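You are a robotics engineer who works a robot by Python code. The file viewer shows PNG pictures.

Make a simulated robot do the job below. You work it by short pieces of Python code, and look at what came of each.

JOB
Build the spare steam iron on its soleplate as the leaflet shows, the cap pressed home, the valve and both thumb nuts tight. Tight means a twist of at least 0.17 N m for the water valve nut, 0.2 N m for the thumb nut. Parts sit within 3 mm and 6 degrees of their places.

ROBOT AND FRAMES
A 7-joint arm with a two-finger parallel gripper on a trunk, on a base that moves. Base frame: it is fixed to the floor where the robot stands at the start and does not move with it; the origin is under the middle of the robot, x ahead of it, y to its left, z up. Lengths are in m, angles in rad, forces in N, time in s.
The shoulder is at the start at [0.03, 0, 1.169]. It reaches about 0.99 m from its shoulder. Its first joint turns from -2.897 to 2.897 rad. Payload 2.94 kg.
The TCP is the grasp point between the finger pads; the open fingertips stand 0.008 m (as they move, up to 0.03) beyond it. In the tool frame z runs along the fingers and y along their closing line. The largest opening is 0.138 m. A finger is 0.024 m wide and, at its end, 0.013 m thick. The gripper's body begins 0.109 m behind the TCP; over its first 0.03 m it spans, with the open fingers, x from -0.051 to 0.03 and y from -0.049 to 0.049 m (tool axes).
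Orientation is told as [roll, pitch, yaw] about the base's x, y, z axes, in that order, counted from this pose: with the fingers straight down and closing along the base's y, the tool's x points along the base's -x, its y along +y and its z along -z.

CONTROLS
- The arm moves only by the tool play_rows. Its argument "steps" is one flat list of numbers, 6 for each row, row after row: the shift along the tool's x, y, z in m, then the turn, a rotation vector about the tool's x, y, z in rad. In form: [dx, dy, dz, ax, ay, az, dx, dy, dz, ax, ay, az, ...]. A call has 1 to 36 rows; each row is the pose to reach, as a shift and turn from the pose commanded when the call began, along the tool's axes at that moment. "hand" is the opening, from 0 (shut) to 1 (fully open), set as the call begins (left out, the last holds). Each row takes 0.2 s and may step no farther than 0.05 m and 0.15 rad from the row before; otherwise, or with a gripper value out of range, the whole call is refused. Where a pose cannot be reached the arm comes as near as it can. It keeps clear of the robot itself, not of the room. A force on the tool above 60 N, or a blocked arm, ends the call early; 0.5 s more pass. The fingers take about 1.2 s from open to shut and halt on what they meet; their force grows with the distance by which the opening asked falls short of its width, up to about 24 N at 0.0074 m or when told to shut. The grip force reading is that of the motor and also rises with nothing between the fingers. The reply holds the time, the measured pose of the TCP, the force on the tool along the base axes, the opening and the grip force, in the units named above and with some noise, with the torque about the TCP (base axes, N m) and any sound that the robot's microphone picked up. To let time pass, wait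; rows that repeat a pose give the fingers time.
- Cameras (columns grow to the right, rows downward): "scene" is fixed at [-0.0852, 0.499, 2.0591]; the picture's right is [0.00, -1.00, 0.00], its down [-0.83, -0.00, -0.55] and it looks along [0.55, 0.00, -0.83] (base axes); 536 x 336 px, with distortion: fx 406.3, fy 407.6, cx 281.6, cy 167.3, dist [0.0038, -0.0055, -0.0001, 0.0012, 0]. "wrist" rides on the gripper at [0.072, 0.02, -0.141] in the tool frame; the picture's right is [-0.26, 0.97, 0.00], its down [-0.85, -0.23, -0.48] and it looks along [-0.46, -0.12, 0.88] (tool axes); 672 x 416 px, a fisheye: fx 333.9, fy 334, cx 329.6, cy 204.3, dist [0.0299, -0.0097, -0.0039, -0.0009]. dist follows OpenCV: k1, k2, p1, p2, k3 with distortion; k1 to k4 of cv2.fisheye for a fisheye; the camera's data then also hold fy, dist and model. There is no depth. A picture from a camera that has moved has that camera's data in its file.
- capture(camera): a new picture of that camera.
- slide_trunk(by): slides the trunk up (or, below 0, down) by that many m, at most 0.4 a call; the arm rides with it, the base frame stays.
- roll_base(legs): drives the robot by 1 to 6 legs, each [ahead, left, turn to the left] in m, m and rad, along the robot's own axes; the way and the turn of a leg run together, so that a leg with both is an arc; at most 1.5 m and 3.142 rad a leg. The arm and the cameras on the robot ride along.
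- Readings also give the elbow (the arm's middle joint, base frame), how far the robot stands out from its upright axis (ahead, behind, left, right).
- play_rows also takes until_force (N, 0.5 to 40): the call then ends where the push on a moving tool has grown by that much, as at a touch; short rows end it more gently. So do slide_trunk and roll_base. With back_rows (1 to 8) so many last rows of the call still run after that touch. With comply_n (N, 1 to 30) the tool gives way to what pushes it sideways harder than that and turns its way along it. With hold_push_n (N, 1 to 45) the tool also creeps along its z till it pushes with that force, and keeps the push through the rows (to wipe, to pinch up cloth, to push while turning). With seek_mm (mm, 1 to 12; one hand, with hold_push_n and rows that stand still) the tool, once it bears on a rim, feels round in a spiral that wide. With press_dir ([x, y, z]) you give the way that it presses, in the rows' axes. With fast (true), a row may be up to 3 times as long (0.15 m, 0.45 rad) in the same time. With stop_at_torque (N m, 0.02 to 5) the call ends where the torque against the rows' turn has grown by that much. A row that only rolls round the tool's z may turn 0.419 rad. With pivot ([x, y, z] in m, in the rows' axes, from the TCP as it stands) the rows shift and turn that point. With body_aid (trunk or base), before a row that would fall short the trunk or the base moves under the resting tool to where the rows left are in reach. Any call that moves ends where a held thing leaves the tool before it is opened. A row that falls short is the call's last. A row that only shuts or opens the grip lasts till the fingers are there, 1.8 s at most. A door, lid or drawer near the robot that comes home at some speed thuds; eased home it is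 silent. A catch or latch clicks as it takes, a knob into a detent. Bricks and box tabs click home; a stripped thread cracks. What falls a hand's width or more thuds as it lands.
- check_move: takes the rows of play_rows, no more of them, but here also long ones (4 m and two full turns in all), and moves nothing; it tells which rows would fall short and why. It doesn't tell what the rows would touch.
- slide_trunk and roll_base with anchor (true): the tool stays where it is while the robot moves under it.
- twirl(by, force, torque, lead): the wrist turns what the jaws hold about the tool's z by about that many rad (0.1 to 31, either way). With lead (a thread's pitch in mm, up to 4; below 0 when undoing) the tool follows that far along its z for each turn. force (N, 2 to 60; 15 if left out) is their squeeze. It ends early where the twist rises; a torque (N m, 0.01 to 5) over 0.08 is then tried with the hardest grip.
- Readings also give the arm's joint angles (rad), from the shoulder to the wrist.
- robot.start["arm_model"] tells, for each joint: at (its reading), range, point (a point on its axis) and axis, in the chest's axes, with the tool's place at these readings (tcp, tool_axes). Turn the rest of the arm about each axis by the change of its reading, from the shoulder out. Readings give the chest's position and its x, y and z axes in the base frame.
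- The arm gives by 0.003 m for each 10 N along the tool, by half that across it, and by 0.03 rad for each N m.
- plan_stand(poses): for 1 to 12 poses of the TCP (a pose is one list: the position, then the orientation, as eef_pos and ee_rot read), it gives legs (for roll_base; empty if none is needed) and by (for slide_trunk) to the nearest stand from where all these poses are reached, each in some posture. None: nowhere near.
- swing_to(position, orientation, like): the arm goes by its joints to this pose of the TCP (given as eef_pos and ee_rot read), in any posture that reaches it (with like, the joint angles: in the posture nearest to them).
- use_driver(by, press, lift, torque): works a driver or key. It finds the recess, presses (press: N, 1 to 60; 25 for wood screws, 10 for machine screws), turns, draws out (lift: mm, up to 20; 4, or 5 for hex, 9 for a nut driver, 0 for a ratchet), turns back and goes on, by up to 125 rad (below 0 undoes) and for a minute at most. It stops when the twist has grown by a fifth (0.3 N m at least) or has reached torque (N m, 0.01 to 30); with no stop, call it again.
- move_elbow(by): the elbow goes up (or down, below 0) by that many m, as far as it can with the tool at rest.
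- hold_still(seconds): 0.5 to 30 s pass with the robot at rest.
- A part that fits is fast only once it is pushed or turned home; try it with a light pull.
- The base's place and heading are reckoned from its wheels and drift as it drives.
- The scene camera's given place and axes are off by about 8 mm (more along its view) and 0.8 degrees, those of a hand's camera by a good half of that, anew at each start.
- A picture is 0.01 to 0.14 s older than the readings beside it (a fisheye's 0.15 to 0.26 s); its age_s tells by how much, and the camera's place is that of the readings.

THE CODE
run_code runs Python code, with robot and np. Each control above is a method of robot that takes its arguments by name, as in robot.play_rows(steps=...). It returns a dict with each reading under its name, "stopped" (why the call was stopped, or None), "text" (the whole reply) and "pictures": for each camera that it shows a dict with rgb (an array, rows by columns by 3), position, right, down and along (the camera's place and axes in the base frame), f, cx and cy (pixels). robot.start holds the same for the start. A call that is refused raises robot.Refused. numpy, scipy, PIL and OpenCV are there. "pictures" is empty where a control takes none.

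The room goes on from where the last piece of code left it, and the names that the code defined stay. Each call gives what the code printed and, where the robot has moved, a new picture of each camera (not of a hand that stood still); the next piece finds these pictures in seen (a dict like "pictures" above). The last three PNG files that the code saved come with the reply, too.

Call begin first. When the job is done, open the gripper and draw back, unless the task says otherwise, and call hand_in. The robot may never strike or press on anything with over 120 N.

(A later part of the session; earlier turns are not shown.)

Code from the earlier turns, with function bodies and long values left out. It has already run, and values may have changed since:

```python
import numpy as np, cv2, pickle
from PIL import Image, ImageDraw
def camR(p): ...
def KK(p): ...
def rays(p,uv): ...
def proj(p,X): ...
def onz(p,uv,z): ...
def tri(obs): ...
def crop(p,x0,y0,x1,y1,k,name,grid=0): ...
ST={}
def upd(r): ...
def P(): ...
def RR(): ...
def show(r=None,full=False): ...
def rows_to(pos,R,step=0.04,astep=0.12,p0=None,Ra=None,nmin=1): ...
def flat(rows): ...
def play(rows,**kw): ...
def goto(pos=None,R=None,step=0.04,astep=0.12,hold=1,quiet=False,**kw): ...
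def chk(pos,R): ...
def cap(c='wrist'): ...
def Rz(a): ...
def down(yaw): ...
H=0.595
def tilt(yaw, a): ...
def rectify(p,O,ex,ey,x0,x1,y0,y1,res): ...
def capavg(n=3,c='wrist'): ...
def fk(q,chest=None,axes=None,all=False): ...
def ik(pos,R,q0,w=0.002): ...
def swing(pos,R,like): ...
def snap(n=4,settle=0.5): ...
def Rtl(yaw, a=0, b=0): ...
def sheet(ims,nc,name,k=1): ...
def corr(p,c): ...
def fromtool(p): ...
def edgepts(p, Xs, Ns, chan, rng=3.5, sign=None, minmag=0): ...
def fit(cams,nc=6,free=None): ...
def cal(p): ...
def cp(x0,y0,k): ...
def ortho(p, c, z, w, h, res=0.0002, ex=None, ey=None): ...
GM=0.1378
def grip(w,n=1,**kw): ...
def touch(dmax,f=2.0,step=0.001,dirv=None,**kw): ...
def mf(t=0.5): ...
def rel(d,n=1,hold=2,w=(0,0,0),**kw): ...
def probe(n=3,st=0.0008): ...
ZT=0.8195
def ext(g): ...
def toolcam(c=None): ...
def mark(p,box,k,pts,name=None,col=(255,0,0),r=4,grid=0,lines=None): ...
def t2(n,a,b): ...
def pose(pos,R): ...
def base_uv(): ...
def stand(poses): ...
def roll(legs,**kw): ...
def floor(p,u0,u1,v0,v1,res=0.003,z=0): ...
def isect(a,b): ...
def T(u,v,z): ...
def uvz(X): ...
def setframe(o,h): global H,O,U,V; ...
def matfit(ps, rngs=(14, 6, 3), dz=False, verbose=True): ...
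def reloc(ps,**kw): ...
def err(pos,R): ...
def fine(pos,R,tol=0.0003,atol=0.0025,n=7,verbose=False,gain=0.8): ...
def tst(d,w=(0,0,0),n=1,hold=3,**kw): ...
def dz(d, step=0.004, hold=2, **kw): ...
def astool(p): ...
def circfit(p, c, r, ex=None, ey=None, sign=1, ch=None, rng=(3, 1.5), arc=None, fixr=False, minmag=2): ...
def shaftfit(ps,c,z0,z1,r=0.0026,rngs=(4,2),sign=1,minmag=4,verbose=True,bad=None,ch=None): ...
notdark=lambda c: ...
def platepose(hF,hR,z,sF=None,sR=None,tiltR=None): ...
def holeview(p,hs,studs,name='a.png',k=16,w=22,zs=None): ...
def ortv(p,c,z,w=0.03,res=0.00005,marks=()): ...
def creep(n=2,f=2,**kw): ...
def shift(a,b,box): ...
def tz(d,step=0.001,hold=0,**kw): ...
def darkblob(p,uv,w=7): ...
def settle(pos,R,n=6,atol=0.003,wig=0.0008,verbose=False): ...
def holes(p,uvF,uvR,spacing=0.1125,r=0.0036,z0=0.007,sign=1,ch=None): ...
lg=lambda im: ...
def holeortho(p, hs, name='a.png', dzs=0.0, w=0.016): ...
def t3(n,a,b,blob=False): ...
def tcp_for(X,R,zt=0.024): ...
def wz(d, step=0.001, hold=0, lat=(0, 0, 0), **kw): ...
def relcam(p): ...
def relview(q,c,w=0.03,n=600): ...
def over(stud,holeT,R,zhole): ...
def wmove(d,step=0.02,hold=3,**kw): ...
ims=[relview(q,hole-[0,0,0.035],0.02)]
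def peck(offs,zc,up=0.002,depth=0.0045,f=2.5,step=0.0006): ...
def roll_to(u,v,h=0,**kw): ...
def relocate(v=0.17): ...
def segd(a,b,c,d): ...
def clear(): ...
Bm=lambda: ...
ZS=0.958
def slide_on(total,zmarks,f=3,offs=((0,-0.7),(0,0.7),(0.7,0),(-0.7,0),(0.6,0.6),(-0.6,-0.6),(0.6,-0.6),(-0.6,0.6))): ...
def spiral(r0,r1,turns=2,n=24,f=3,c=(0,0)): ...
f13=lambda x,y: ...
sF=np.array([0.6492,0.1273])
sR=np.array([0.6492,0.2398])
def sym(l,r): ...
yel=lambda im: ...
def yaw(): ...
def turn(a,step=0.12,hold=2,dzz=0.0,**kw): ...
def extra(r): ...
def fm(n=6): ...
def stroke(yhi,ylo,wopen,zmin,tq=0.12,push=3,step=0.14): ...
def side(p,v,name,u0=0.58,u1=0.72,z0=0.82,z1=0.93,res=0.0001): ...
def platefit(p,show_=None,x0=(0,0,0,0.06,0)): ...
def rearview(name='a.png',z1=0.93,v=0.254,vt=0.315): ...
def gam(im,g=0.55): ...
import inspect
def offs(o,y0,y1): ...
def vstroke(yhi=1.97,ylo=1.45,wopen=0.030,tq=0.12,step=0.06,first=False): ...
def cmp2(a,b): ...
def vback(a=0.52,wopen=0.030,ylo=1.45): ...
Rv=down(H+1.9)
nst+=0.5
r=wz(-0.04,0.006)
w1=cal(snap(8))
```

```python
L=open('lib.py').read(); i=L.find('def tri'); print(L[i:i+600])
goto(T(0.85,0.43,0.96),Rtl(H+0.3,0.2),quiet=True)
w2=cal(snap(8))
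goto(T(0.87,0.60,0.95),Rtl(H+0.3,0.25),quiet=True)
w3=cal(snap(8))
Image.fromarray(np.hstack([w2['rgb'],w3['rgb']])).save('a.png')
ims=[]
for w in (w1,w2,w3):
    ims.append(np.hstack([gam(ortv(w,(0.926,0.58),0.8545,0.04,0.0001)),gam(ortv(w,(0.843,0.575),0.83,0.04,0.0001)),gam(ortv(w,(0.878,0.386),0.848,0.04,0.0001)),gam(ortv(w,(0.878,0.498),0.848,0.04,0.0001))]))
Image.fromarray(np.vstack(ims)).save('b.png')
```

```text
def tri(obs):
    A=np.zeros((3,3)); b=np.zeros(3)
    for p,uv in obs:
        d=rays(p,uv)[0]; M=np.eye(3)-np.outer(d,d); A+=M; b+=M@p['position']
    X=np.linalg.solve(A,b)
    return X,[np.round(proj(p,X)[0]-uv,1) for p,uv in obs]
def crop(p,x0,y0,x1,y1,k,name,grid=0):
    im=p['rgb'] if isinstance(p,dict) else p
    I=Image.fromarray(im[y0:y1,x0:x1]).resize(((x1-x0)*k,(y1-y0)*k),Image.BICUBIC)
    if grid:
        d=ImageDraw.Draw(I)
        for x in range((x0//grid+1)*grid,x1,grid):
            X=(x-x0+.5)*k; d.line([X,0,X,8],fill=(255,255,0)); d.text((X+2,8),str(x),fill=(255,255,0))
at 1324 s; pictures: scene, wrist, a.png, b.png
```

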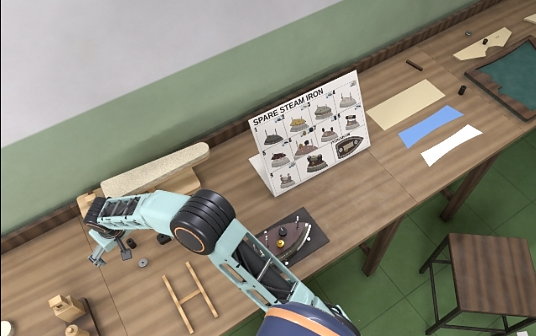

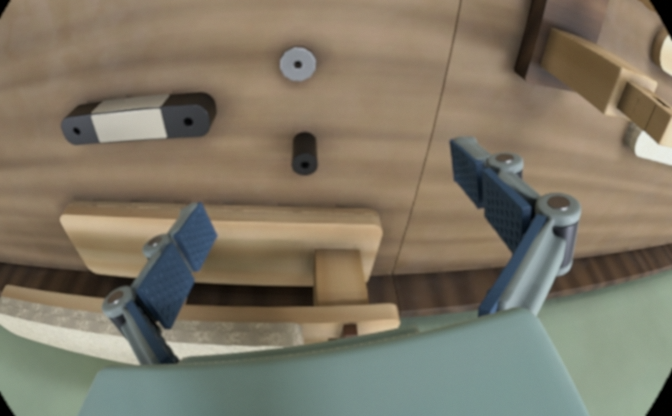

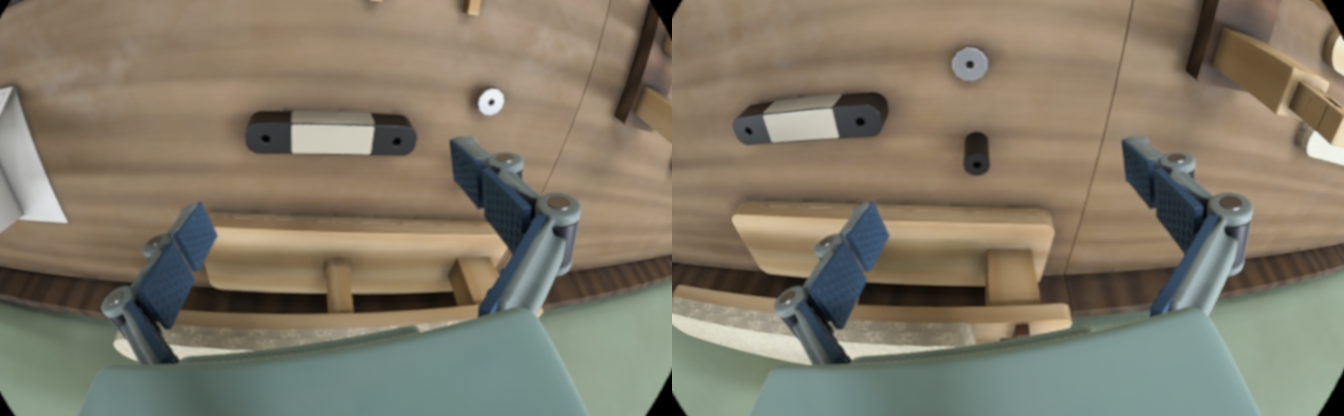

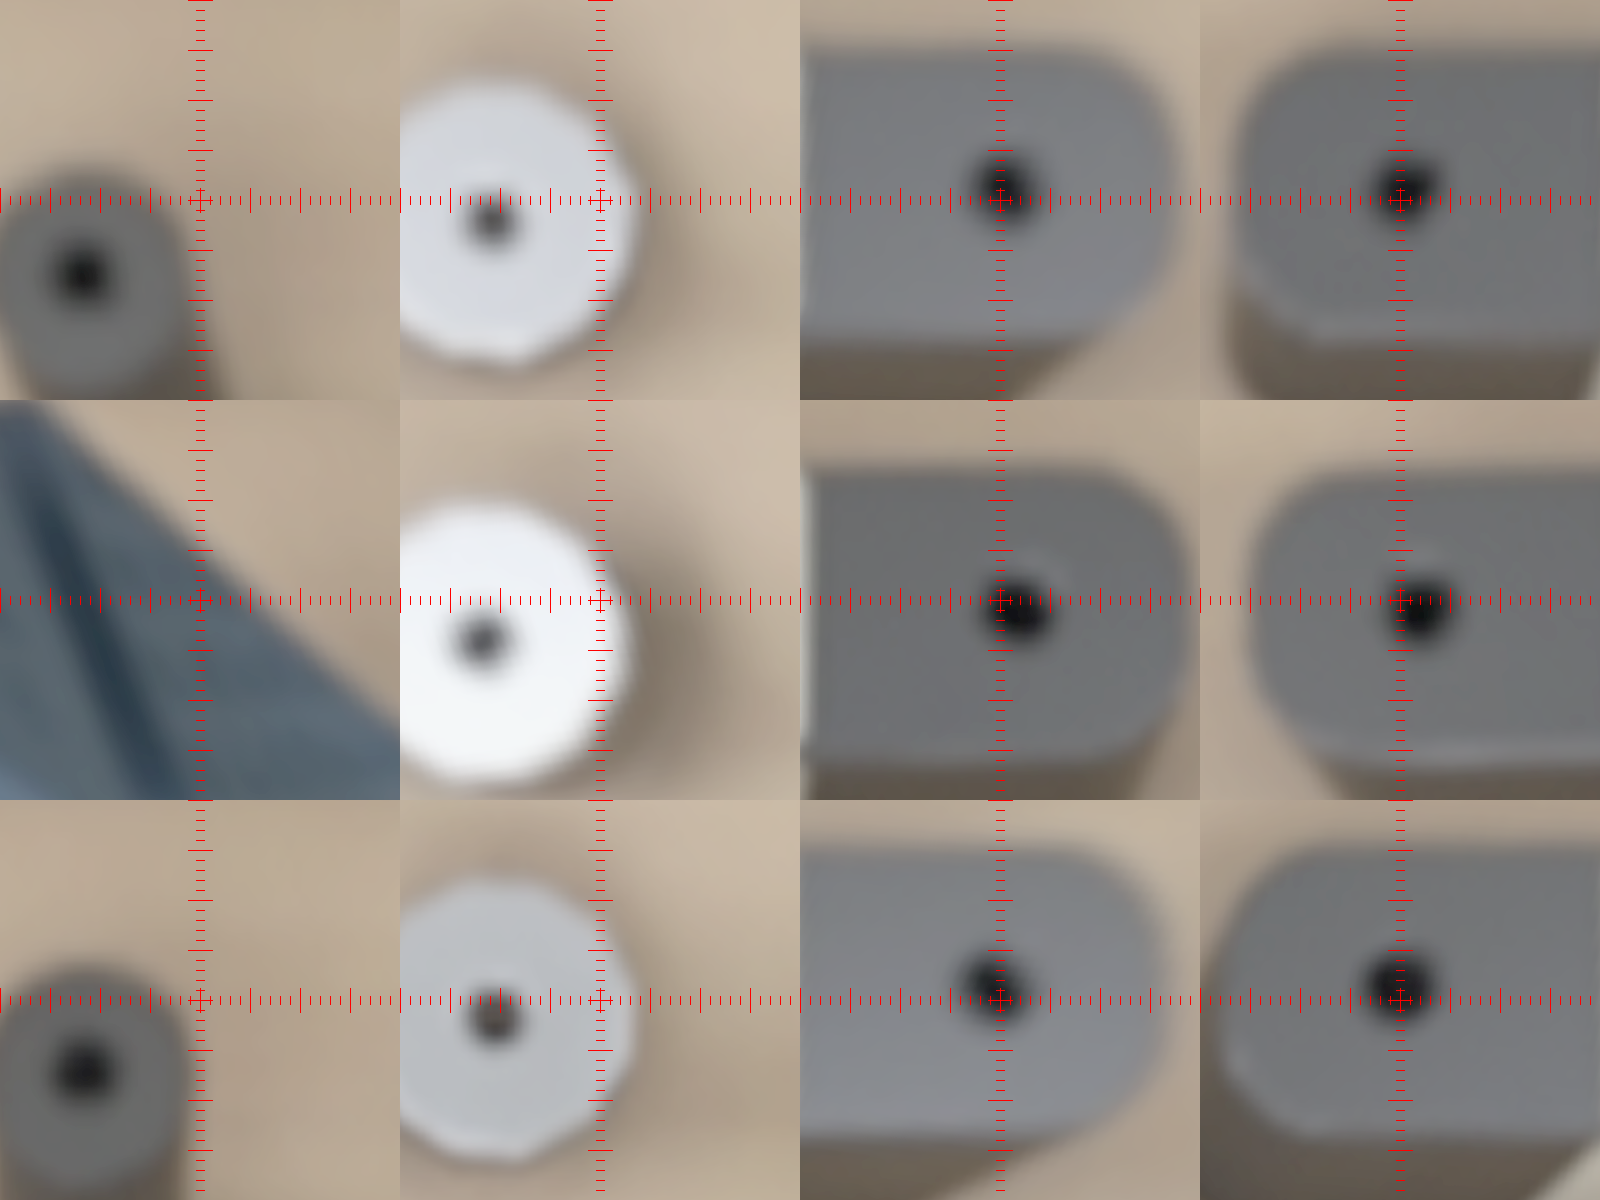

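```python
def blobat(w,uvz_,win=6):
    return darkblob(w,proj(w,T(*uvz_))[0],win)
for nm,g,ws in [('post',(0.9186,0.5916,0.8545),(w1,w3)),('nut',(0.841,0.5857,0.83),(w1,w2,w3)),('hF',(0.8785,0.3857,0.848),(w1,w2,w3)),('hR',(0.8785,0.4975,0.848),(w1,w2,w3))]:
    X,res=tri([(w,blobat(w,g)) for w in ws]); print(nm,np.round(uvz(X),4),res)
Image.fromarray(np.hstack([gam(ortv(w,(0.9186,0.5916),ZT,0.04,0.0001)) for w in (w1,w3)])).save('a.png')
for y in (0.0,0.4,0.8):
    for z in (0.93,0.868):
        print(y,z,chk(T(0.9186,0.5916,z),down(H+y))[:200])
```

```text
post [0.9178 0.5915 0.8558] [array([0. , 0.1]), array([-0. , -0.2])]
nut [0.8395 0.5855 0.8322] [array([ 0.2, -0.5]), array([-0.3,  1.4]), array([-0.1, -1.1])]
hF [0.8803 0.3837 0.8443] [array([-0.1, -0.5]), array([-0. ,  1.5]), array([ 0.1, -0.8])]
hR [0.88   0.4971 0.8449] [array([-0.1, -0.4]), array([-0.1,  1.4]), array([ 0.1, -0.9])]
0.0 0.93 every row is in reach
0.0 0.868 every row is in reach
0.4 0.93 every row is in reach
0.4 0.868 every row is in reach
0.8 0.93 every row is in reach
0.8 0.868 every row is in reach
at 1324 s; pictures: scene, wrist, a.png
```

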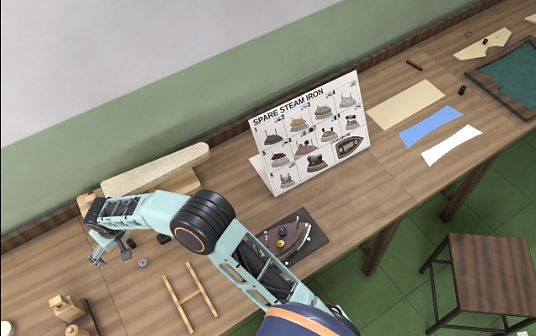

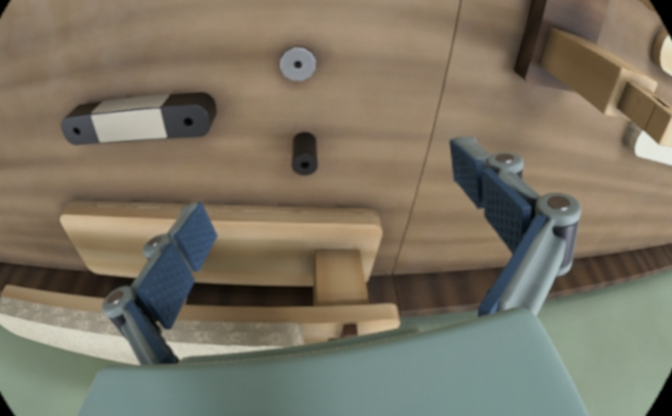

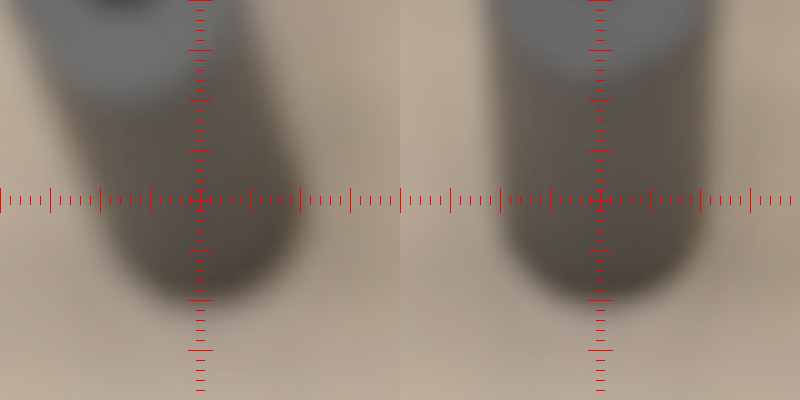

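```python
for a,b in [((440,284),(398,307)),((365,316),(302,343)),((418,212),(380,212))]:
    X,res=tri([(w1,np.array(a,float)),(w3,np.array(b,float))]); print(np.round(uvz(X),4),res)
grip(0.04)
Rp=down(H)
goto(T(0.89,0.5915,0.95),Rp,quiet=True)
goto(T(0.9183,0.5915,0.915),Rp,step=0.01,until_force=3,quiet=True)
settle(T(0.9183,0.5915,0.905),Rp,3)
s=snap(8); q=relcam(s); z=P()[2]; print(uvz(P()),yaw(),ST['finger_gap'])
Image.fromarray(np.hstack([gam(relview(q,[0,0,0.8545-z],0.05)),gam(relview(q,[0,0,ZT-z],0.05))])).save('a.png')
```

```text
[1.0048 0.6697 0.9405] [array([0.5, 0.5]), array([-0.6, -0.6])]
[1.0206 0.5873 0.9634] [array([-0.1, -0.1]), array([0.1, 0.1])]
[1.0056 0.6743 0.8229] [array([-0.1, -0.3]), array([0.1, 0.3])]
settled; rot err [ 0.5 -4.4  1.3] res [ 1.3 -0.6  0.1]
[0.9185 0.5911 0.9056] -0.0012849442374207598 0.0402
at 1337 s; pictures: scene, wrist, a.png
```

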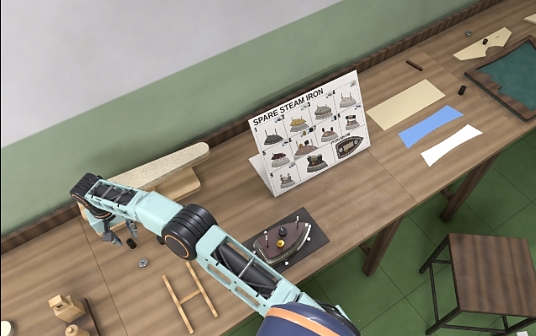

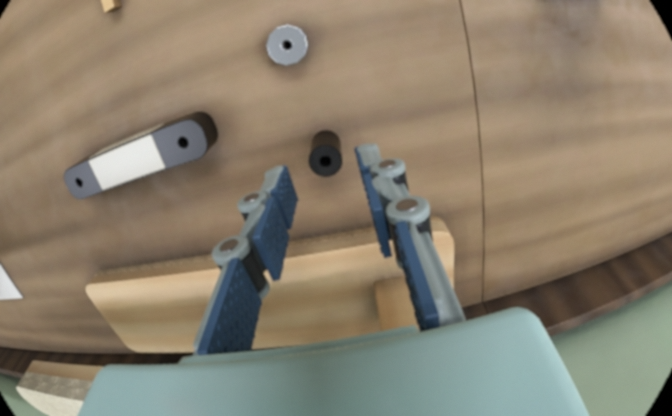

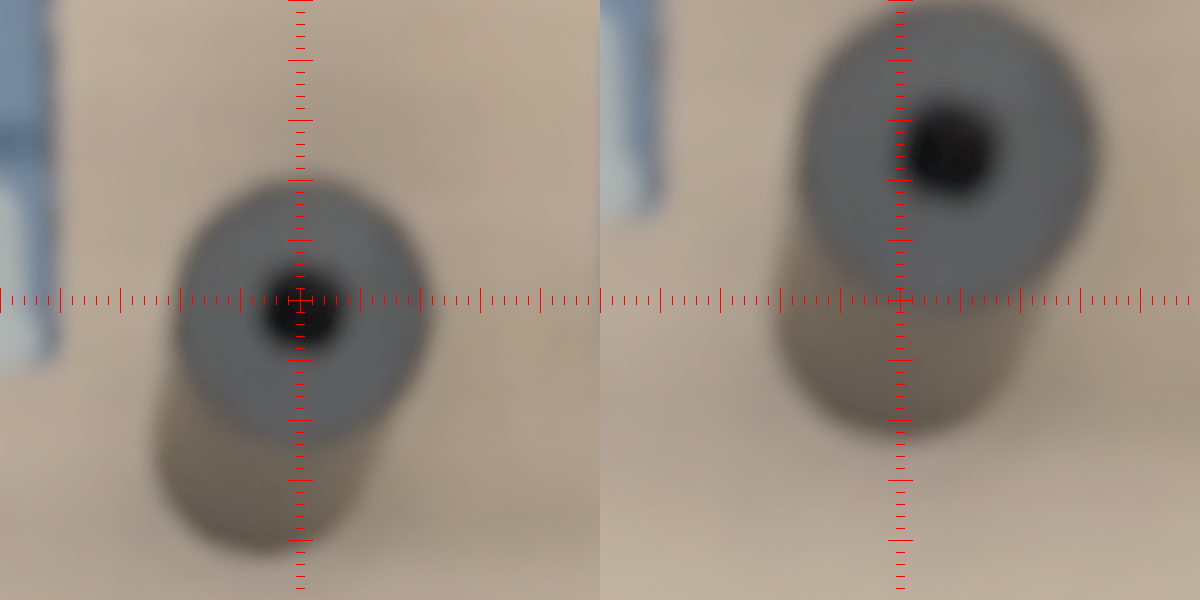

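```python
goto(T(0.9177,0.5911,0.868),Rp,step=0.005,until_force=3,quiet=True)
settle(T(0.9177,0.5911,0.865),Rp,3)
r=grip(0.0,3); show(r); zg=P()[2]; Rg=RR(); print(mf(),zg)
wz(-0.03,0.005,hold=2)
s=snap(10); q=relcam(s)
Image.fromarray(np.hstack([gam(relview(q,[0,0,0.8545-zg],0.04)),gam(relview(q,[0,0,ZT-zg],0.04))])).save('a.png')
print(ST['ee_rot'],yaw())
```

```text
settled; rot err [3.9 1.4 0.3] res [-0.3 -0.1  0.1]
t 1348.1 pos [0.4329, 1.0012, 0.8665] rot [-0.004, 0.001, 0.587] F [-0.5, -0.6, 0.4] M [-0.01, -0.02, 0.0] gap 0.0213 gf 23.4 stop None
    mean force: [0.03, -0.12, 0.08] | joints allow a turn about the tool's z of: [2.793, -3.665]
[-0.15 -0.34  0.54] 0.8665
wz [0.9177 0.5914 0.8944] F [-0.07, -0.75, -0.14] M [0.01, -0.03, -0.01] gap 0.0213 
[-0.004, 0.001, 0.587] -0.00028494423742042585
at 1351 s; pictures: scene, wrist, a.png
```

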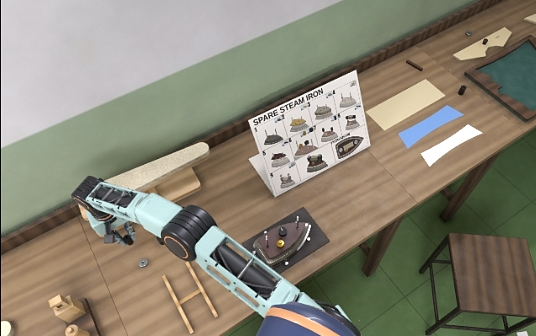

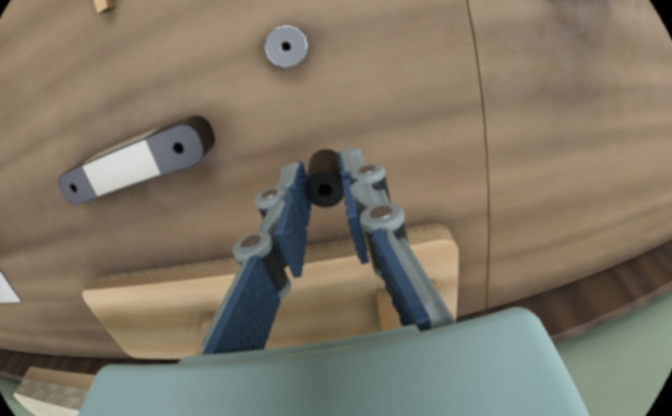

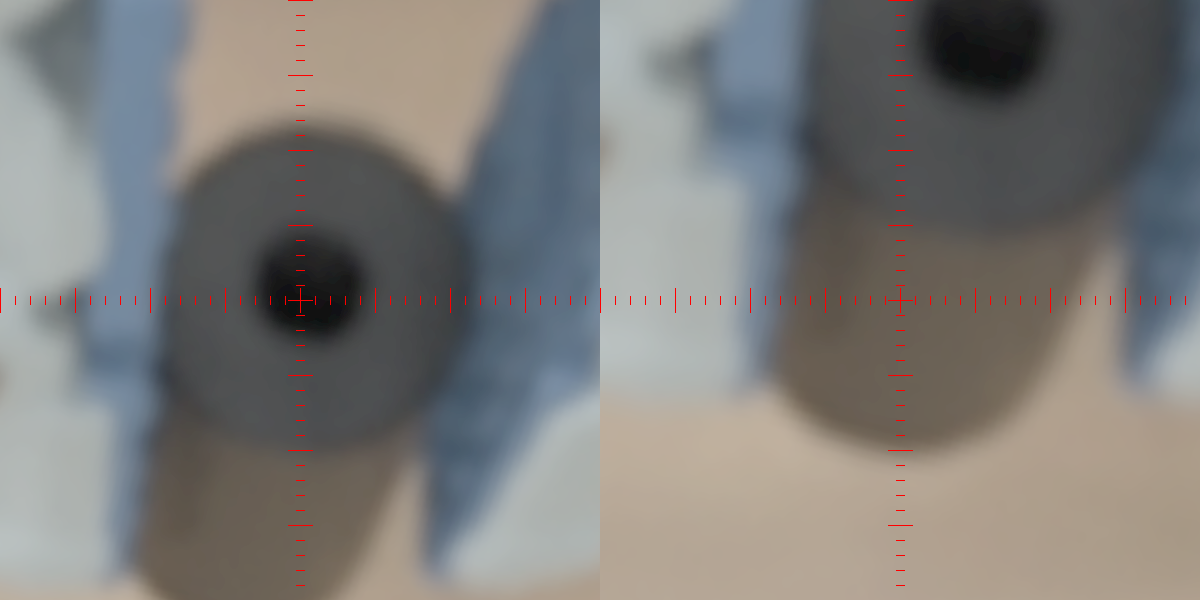

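```python
dB=zg-0.0005-ZT; print(dB,sR,sF,ZS)
goto(T(0.89,0.57,1.05),Rp,quiet=True)
goto(T(0.649,0.2407,1.05),Rp,quiet=True)
goto(T(0.649+0.012,0.2407,ZS+dB+0.01),Rp,step=0.01,until_force=3,quiet=True)
settle(T(0.649+0.012,0.2407,ZS+dB+0.01),Rp,4)
s=snap(10); q=relcam(s); z=P()[2]; print(uvz(P()),ST['ee_rot'])
Image.fromarray(np.hstack([gam(relview(q,[-0.012,0,ZS-z],0.04)),gam(relview(q,[-0.012,0,0.8805-z],0.04)),gam(relview(q,[0,0,-dB],0.04))])).save('a.png')
```

```text
0.0465000000000001 [0.6492 0.2398] [0.6492 0.1273] 0.958
settled; rot err [-1.1 -1.9  0.3] res [-0.55  1.65  0.25]
[0.6622 0.2407 1.0155] [0.002, 0.001, 0.587]
at 1361 s; pictures: scene, wrist, a.png
```

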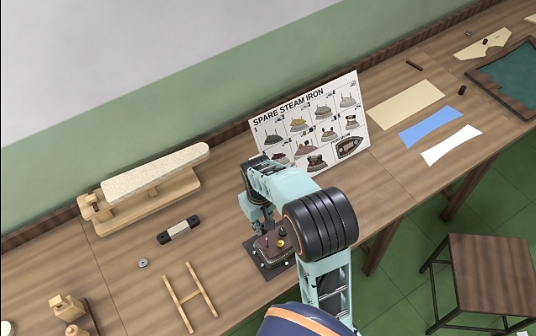

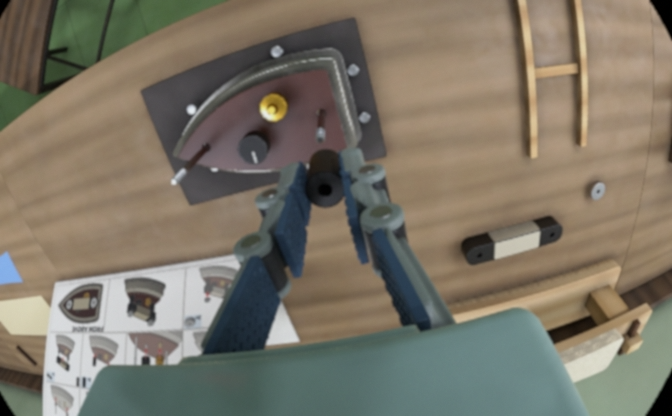

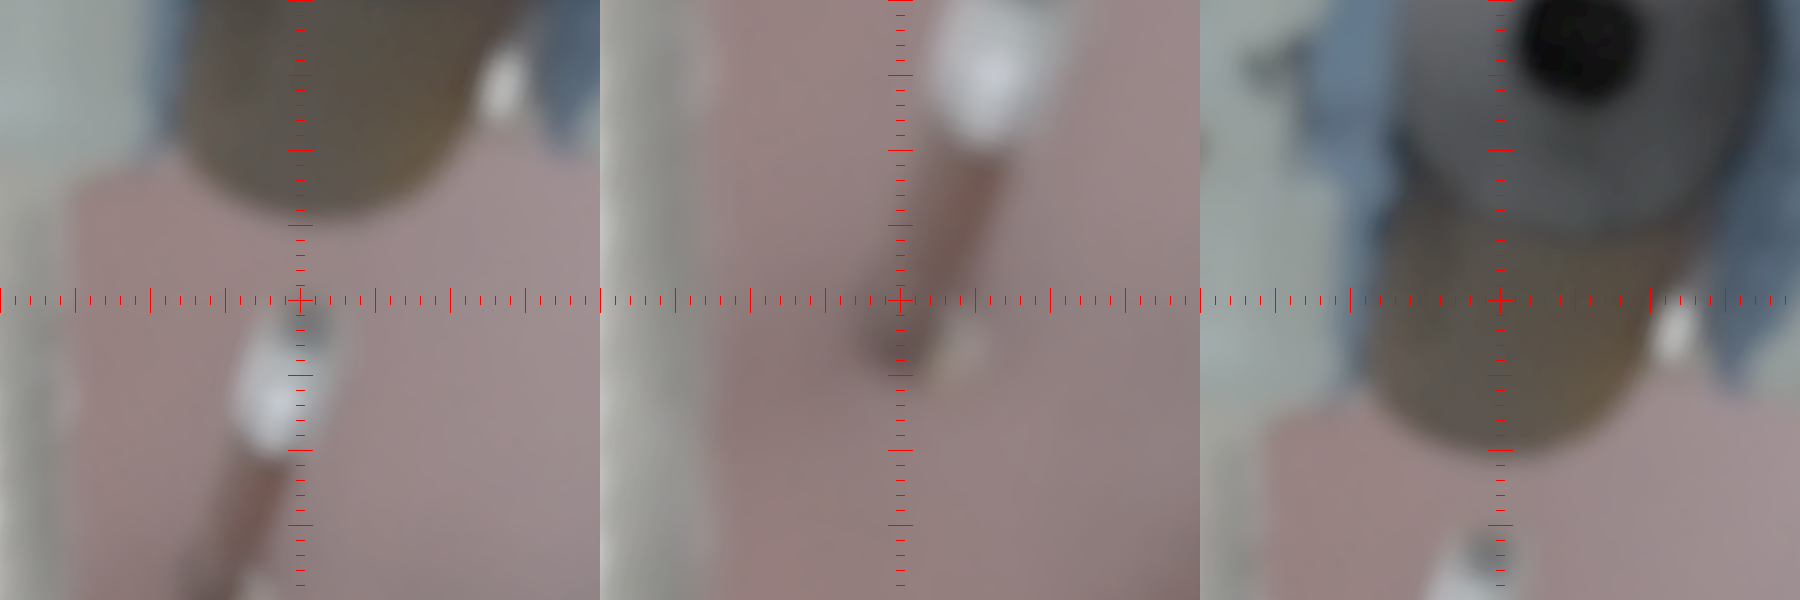

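```python
tg=uvz(P())[:2]+np.array([-0.0132,0.0])
wmove([-0.0132,0,-0.004]); settle(T(*tg,ZS+dB+0.004),Rp,4)
r=wz(0.03,0.001,until_force=2.5); print(P()[2]-dB)
```

```text
settled; rot err [-1.1 -1.9  0.3] res [ 0.05 -0.05  0.3 ]
wz [0.6492 0.24   1.003 ] F [-0.4, 0.3, -0.7] M [-0.03, -0.01, -0.01] gap 0.0213 stopped in row 7: the force on the tool changed by as much a
0.9564999999999998
at 1367 s; pictures: scene, wrist
```

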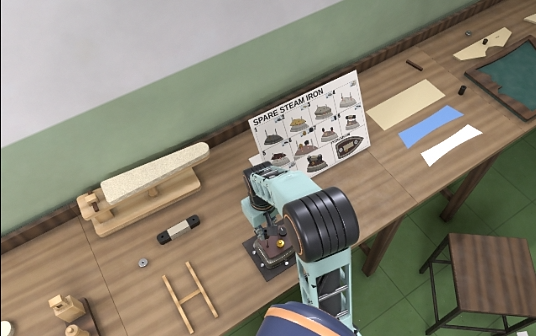

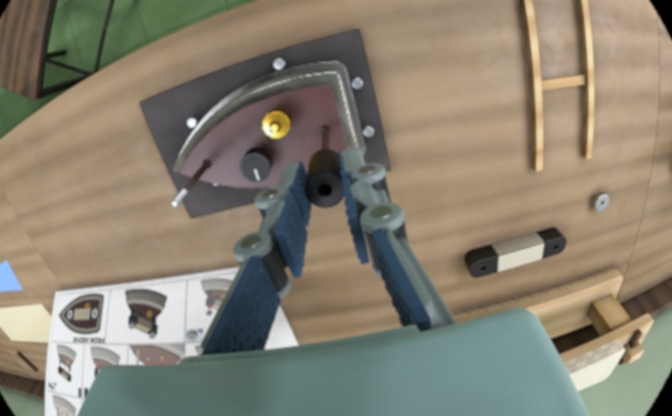

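```python
s=snap(10); q=relcam(s); z=P()[2]
Image.fromarray(np.hstack([gam(relview(q,[0,0,-dB],0.05)),gam(relview(q,[0,0,0.8805-z],0.04))])).save('a.png')
r=spiral(0.0003,0.0012,turns=2,n=18,f=3); print(P()[2]-dB)
```

```text
spiral [0.6492 0.241  0.9864] d [ -0.1   0.9 -16.7] F [-0.7, 0.0, -0.4] None
0.9399
at 1372 s; pictures: scene, wrist, a.png
```

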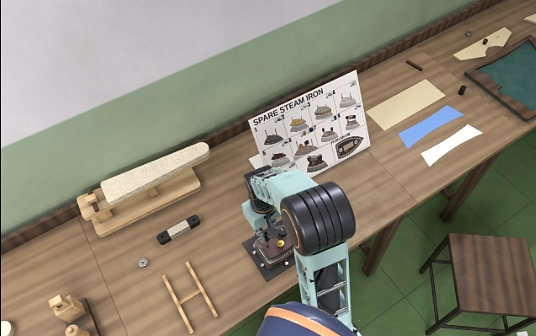

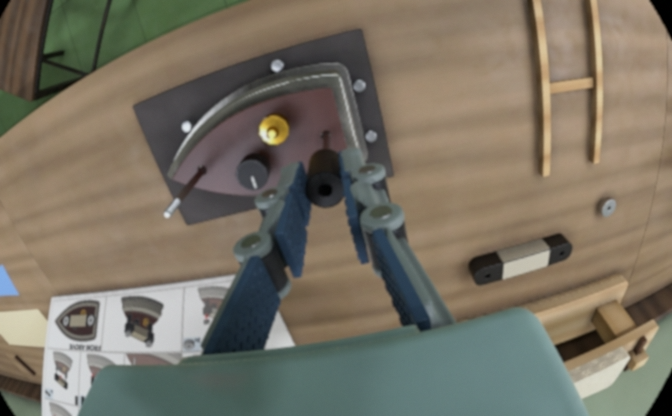

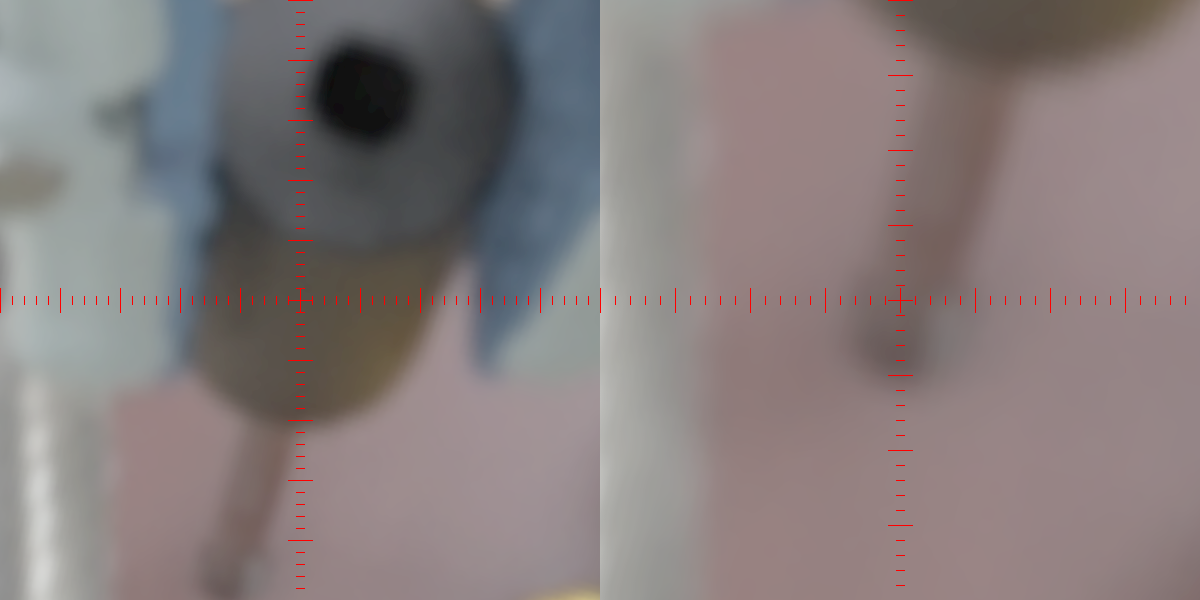

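```python
def slide_on(dB,zend,maxit=6):
    for k in range(maxit):
        d=P()[2]-dB-zend
        if d<0.0015: break
        if d>0.008:
            r=wz(min(d-0.005,0.05),0.002,until_force=3)
            if r['stopped']: spiral(0.0003,0.0011,turns=2,n=14,f=3)
        else:
            r=wz(d+0.003,0.0007,until_force=3); print(extra(r))
            if P()[2]-dB-zend>0.0015: spiral(0.0003,0.0011,turns=2,n=14,f=3)
    print('bottom at',P()[2]-dB)
slide_on(dB,0.8805)
```

```text
wz [0.6489 0.2396 0.9446] F [-0.9, -0.8, -0.7] M [0.01, 0.04, -0.02] gap 0.0213 stopped in row 22: the force on the tool changed by as much 
spiral [0.6492 0.2403 0.9351] d [ 0.4  0.7 -9.5] F [-3.1, 0.2, 0.2] None
wz [0.6485 0.2403 0.9308] F [-3.2, 0.6, 1.6] M [0.0, 0.09, -0.01] gap 0.0213 
wz [0.6478 0.2404 0.9272] F [-0.3, 0.2, 1.0] M [0.01, 0.02, -0.01] gap 0.0213 stopped in row 10: the force on the tool changed by as much 

bottom at 0.8806999999999999
at 1383 s; pictures: scene, wrist
```

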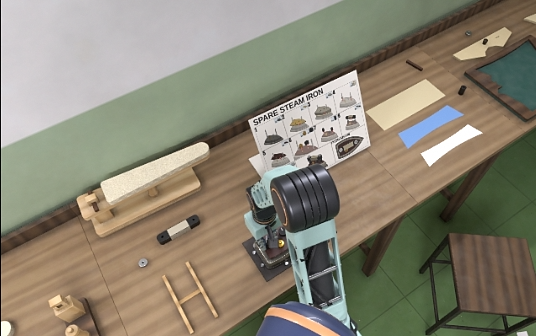

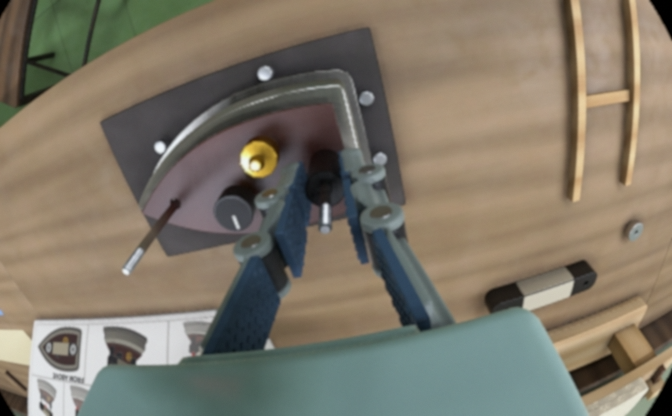

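```python
r=grip(0.030,3); print(extra(r))
r=wz(-0.085,0.006); print(extra(r))
s=snap(6); Image.fromarray(s['rgb'][40:280,160:440]).resize((1120,960),Image.LANCZOS).save('b.png')
print(ST['text'])
```

```text
wz [0.6489 0.2404 1.0129] F [0.3, 0.3, -0.3] M [0.02, 0.03, 0.02] gap 0.0297 

time: 1388.1
eef_pos: [0.4035, 0.5618, 1.0127]
ee_rot: [0.002, 0.001, 0.588]
wrist_force: [0.7, 0.2, -0.6]
mean force: [-0.14, 0.17, 0.75]
moment: [-0.04, 0.02, -0.01]
finger_gap: 0.0297
grip_force: 0.0
joint angles: [0.312, 0.18, 0.12, 2.227, -0.028, 0.737, -0.161]
elbow: [0.1673, 0.4511, 1.5193]
trunk travel left (down, up): [-0.393, 0.061]
robot x, y, heading: [0.0515, 0.4056, 0.601]
stands out: [0.432, 0.283, 0.288, 0.283]
chest position: [0.051, 0.4048, 1.1718]
chest axes: [[0.8253, 0.5647, 0.0], [-0.5647, 0.8253, 0.0], [0.0, 0.0, 1.0]]
at 1388 s; pictures: scene, wrist, b.png
```

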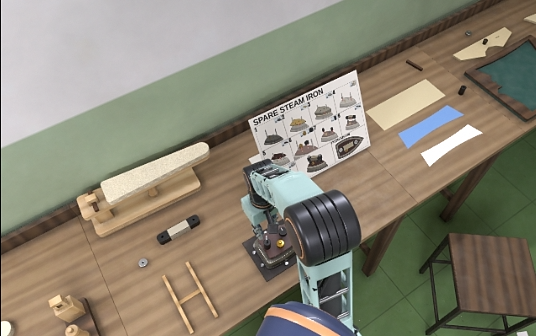

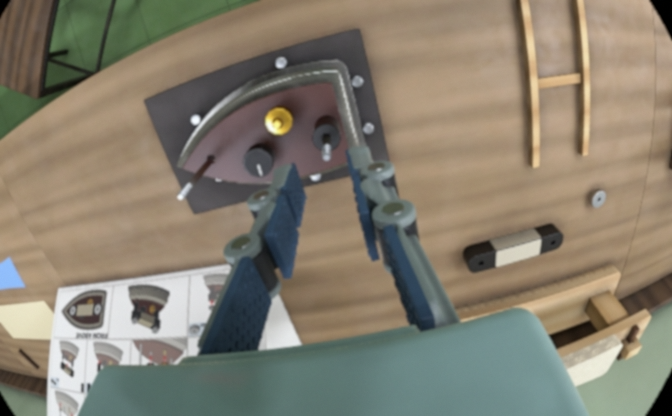

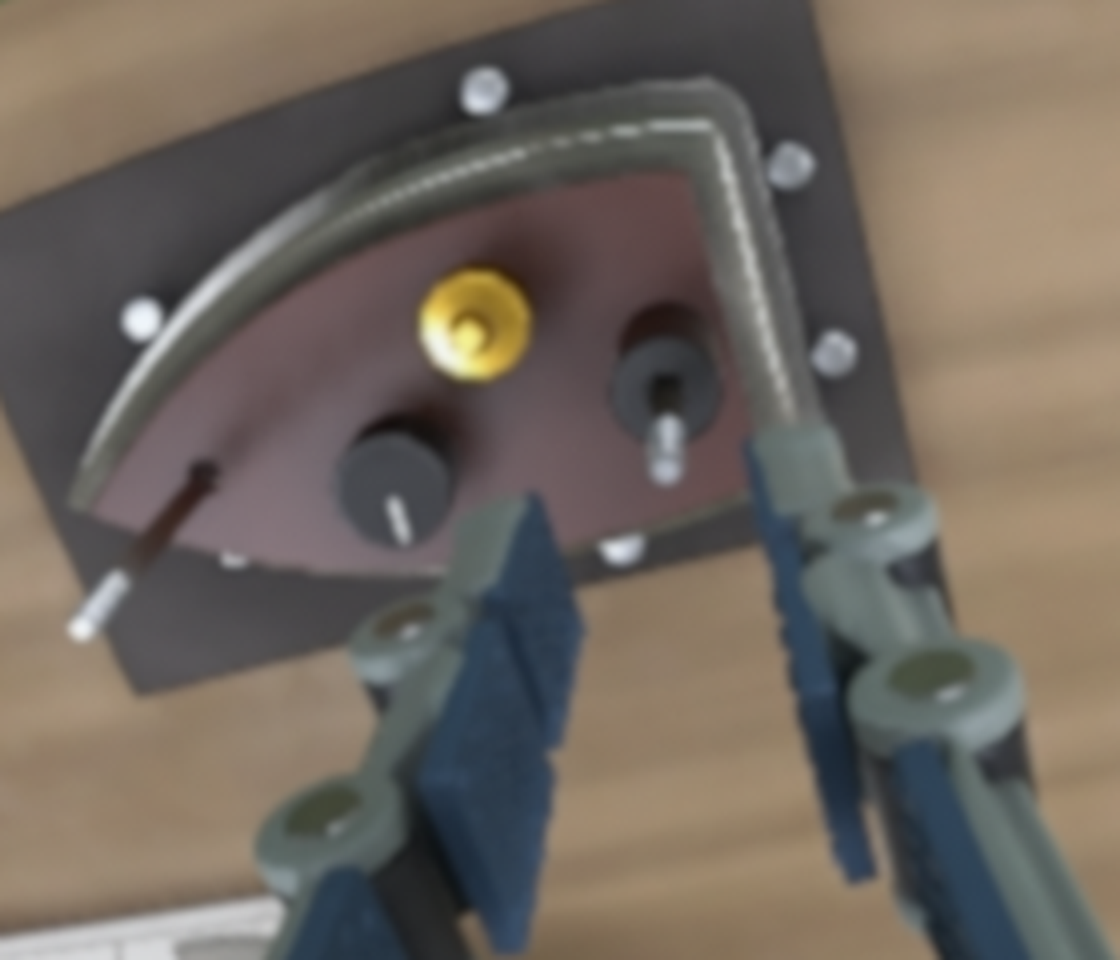

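```python
def travel(d=0.38,z=1.25,a=0.0):
    b=base_uv(); goto(T(b[0]+d*np.cos(b[2]),b[1]+d*np.sin(b[2]),z),Rtl(H+b[2],a),quiet=True)
def fmap(ps,name='a.png',z=0,u0=-1.8,u1=1.2,v0=-2.0,v1=0.8,res=0.0025,path=()):
    ims=[]
    for p in ps:
        c=((u0+u1)/2,(v0+v1)/2); I=Image.fromarray(ortho(p,c,z,v1-v0,u1-u0,res)); d=ImageDraw.Draw(I)
        px=lambda u,v:((v1-v)/res,(u1-u)/res)
        for u in np.arange(np.ceil(u0*5)/5,u1,0.2): d.line([*px(u,v1),*px(u,v0)],fill=(255,255,0)); d.text((2,px(u,v1)[1]),'%.1f'%u,fill=(255,0,0))
        for v in np.arange(np.ceil(v0*5)/5,v1,0.2): d.line([*px(u0,v),*px(u1,v)],fill=(255,255,0)); d.text((px(u1,v)[0]+2,2),'%.1f'%v,fill=(255,0,0))
        for (u,v) in list(path)+[base_uv()[:2]]:
            x,y=px(u,v); r=0.283/res; d.ellipse([x-r,y-r,x+r,y+r],outline=(255,0,255))
        ims.append(np.array(I))
    Image.fromarray(np.hstack(ims)).save(name)
grip(GM); travel()
roll_to(0.0,0.12,base_uv()[2])
roll([[0,0,-2.45]])
f1=cal(snap(3))
route=[(-0.55,0),(-1.0,-0.40),(-1.0,-0.85),(-0.6,-1.3),(0.33,-1.2)]
fmap([f1],path=route)
```

```text
dt 2.4 [-0.0065  0.1202  0.0117] None [0.434, 0.283, 0.288, 0.283]
dt 6.1 [-0.0068  0.1181 -2.4713] None [0.434, 0.283, 0.288, 0.283]
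at 1400 s; pictures: scene, wrist, a.png
```

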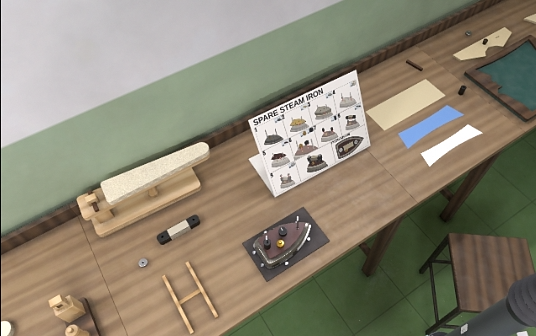

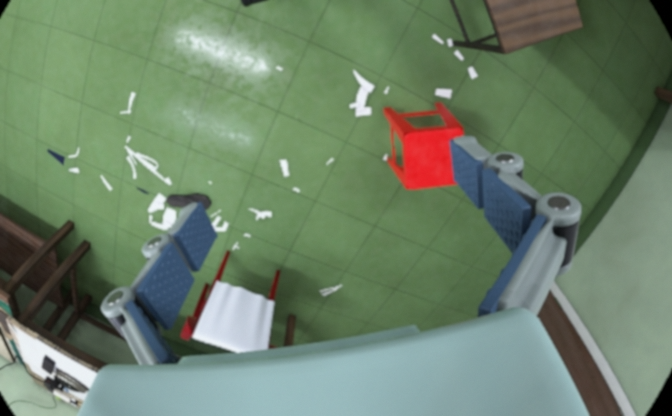

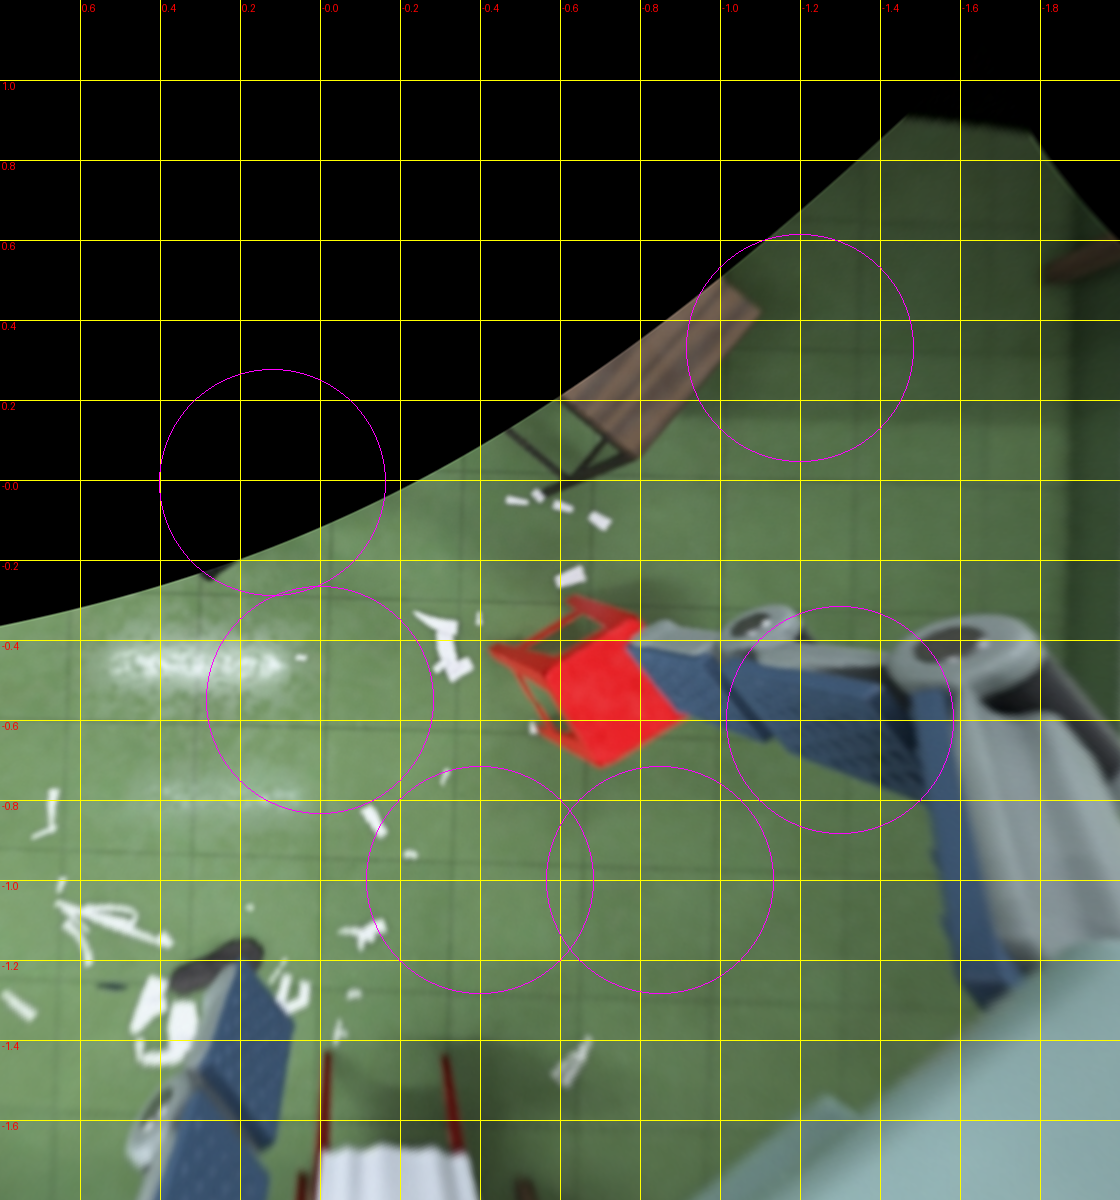

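```python
h=base_uv()[2]
r=roll_to(-0.6,0.0,h)
if not r['stopped']: r=roll_to(-0.88,-0.2,h)
roll([[0,0,1.2]])
f2=cal(snap(3))
route=[(-1.02,-0.40),(-1.02,-0.85),(-0.6,-1.3),(0.33,-1.25)]
fmap([f2],path=route)
```

```text
dt 3.6 [-0.6013  0.0013 -2.4743] None [0.434, 0.283, 0.288, 0.283]
dt 2.3 [-0.8763 -0.1974 -2.4803] None [0.434, 0.283, 0.288, 0.283]
dt 3.3 [-0.879  -0.1982 -1.2753] None [0.434, 0.283, 0.288, 0.283]
at 1410 s; pictures: scene, wrist, a.png
```

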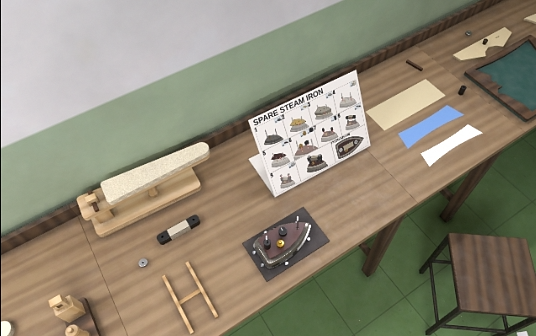

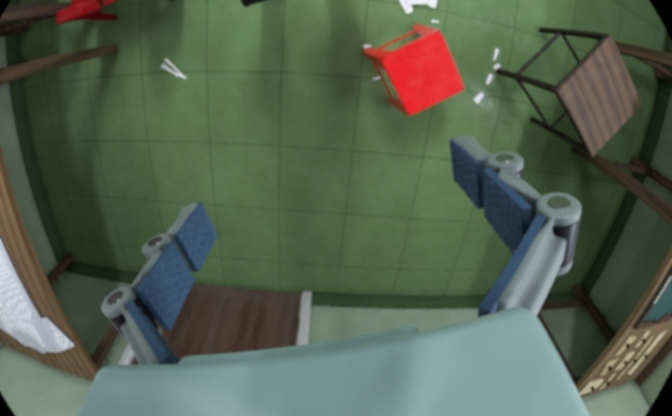

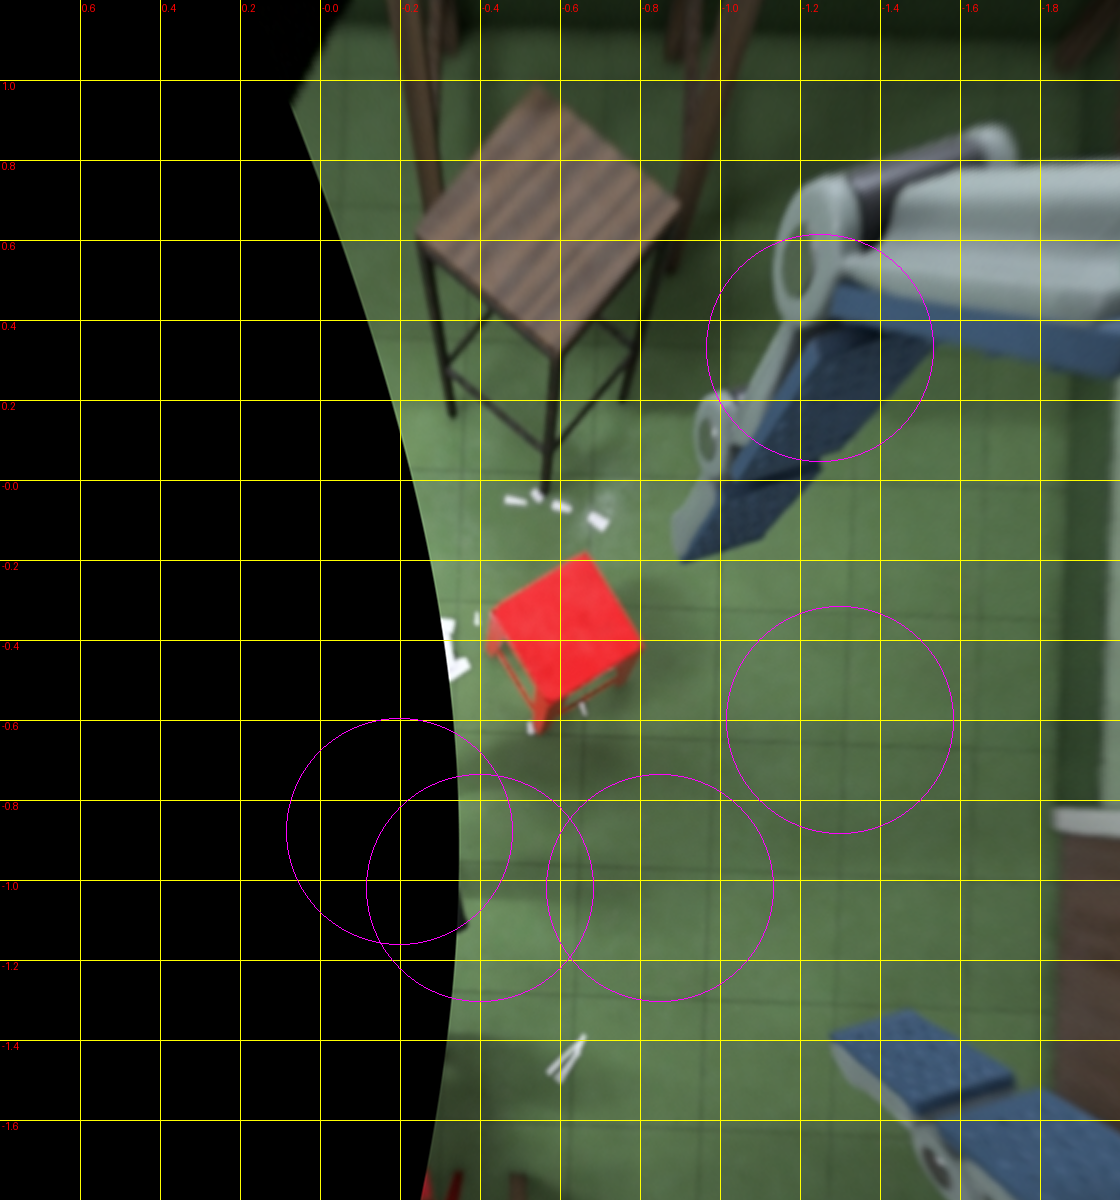

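```python
h=base_uv()[2]
for u,v in [(-1.03,-0.42),(-1.03,-0.90)]:
    r=roll_to(u,v,h)
    if r['stopped']: break
else:
    roll([[0,0,0.0-base_uv()[2]]])
    r=roll_to(-0.65,-1.3,base_uv()[2])
f3=cal(snap(3))
route=[(-0.1,-1.28),(0.3,-1.22)]
fmap([f3],path=route)
```

```text
dt 2.7 [-1.0297 -0.4217 -1.2823] None [0.434, 0.283, 0.288, 0.283]
dt 3.1 [-1.0326 -0.9016 -1.2903] None [0.435, 0.283, 0.288, 0.283]
dt 3.4 [-1.0327 -0.8983  0.0057] None [0.434, 0.283, 0.288, 0.283]
dt 4.3 [-0.6473 -1.3043 -0.0013] None [0.434, 0.283, 0.288, 0.283]
at 1424 s; pictures: scene, wrist, a.png
```

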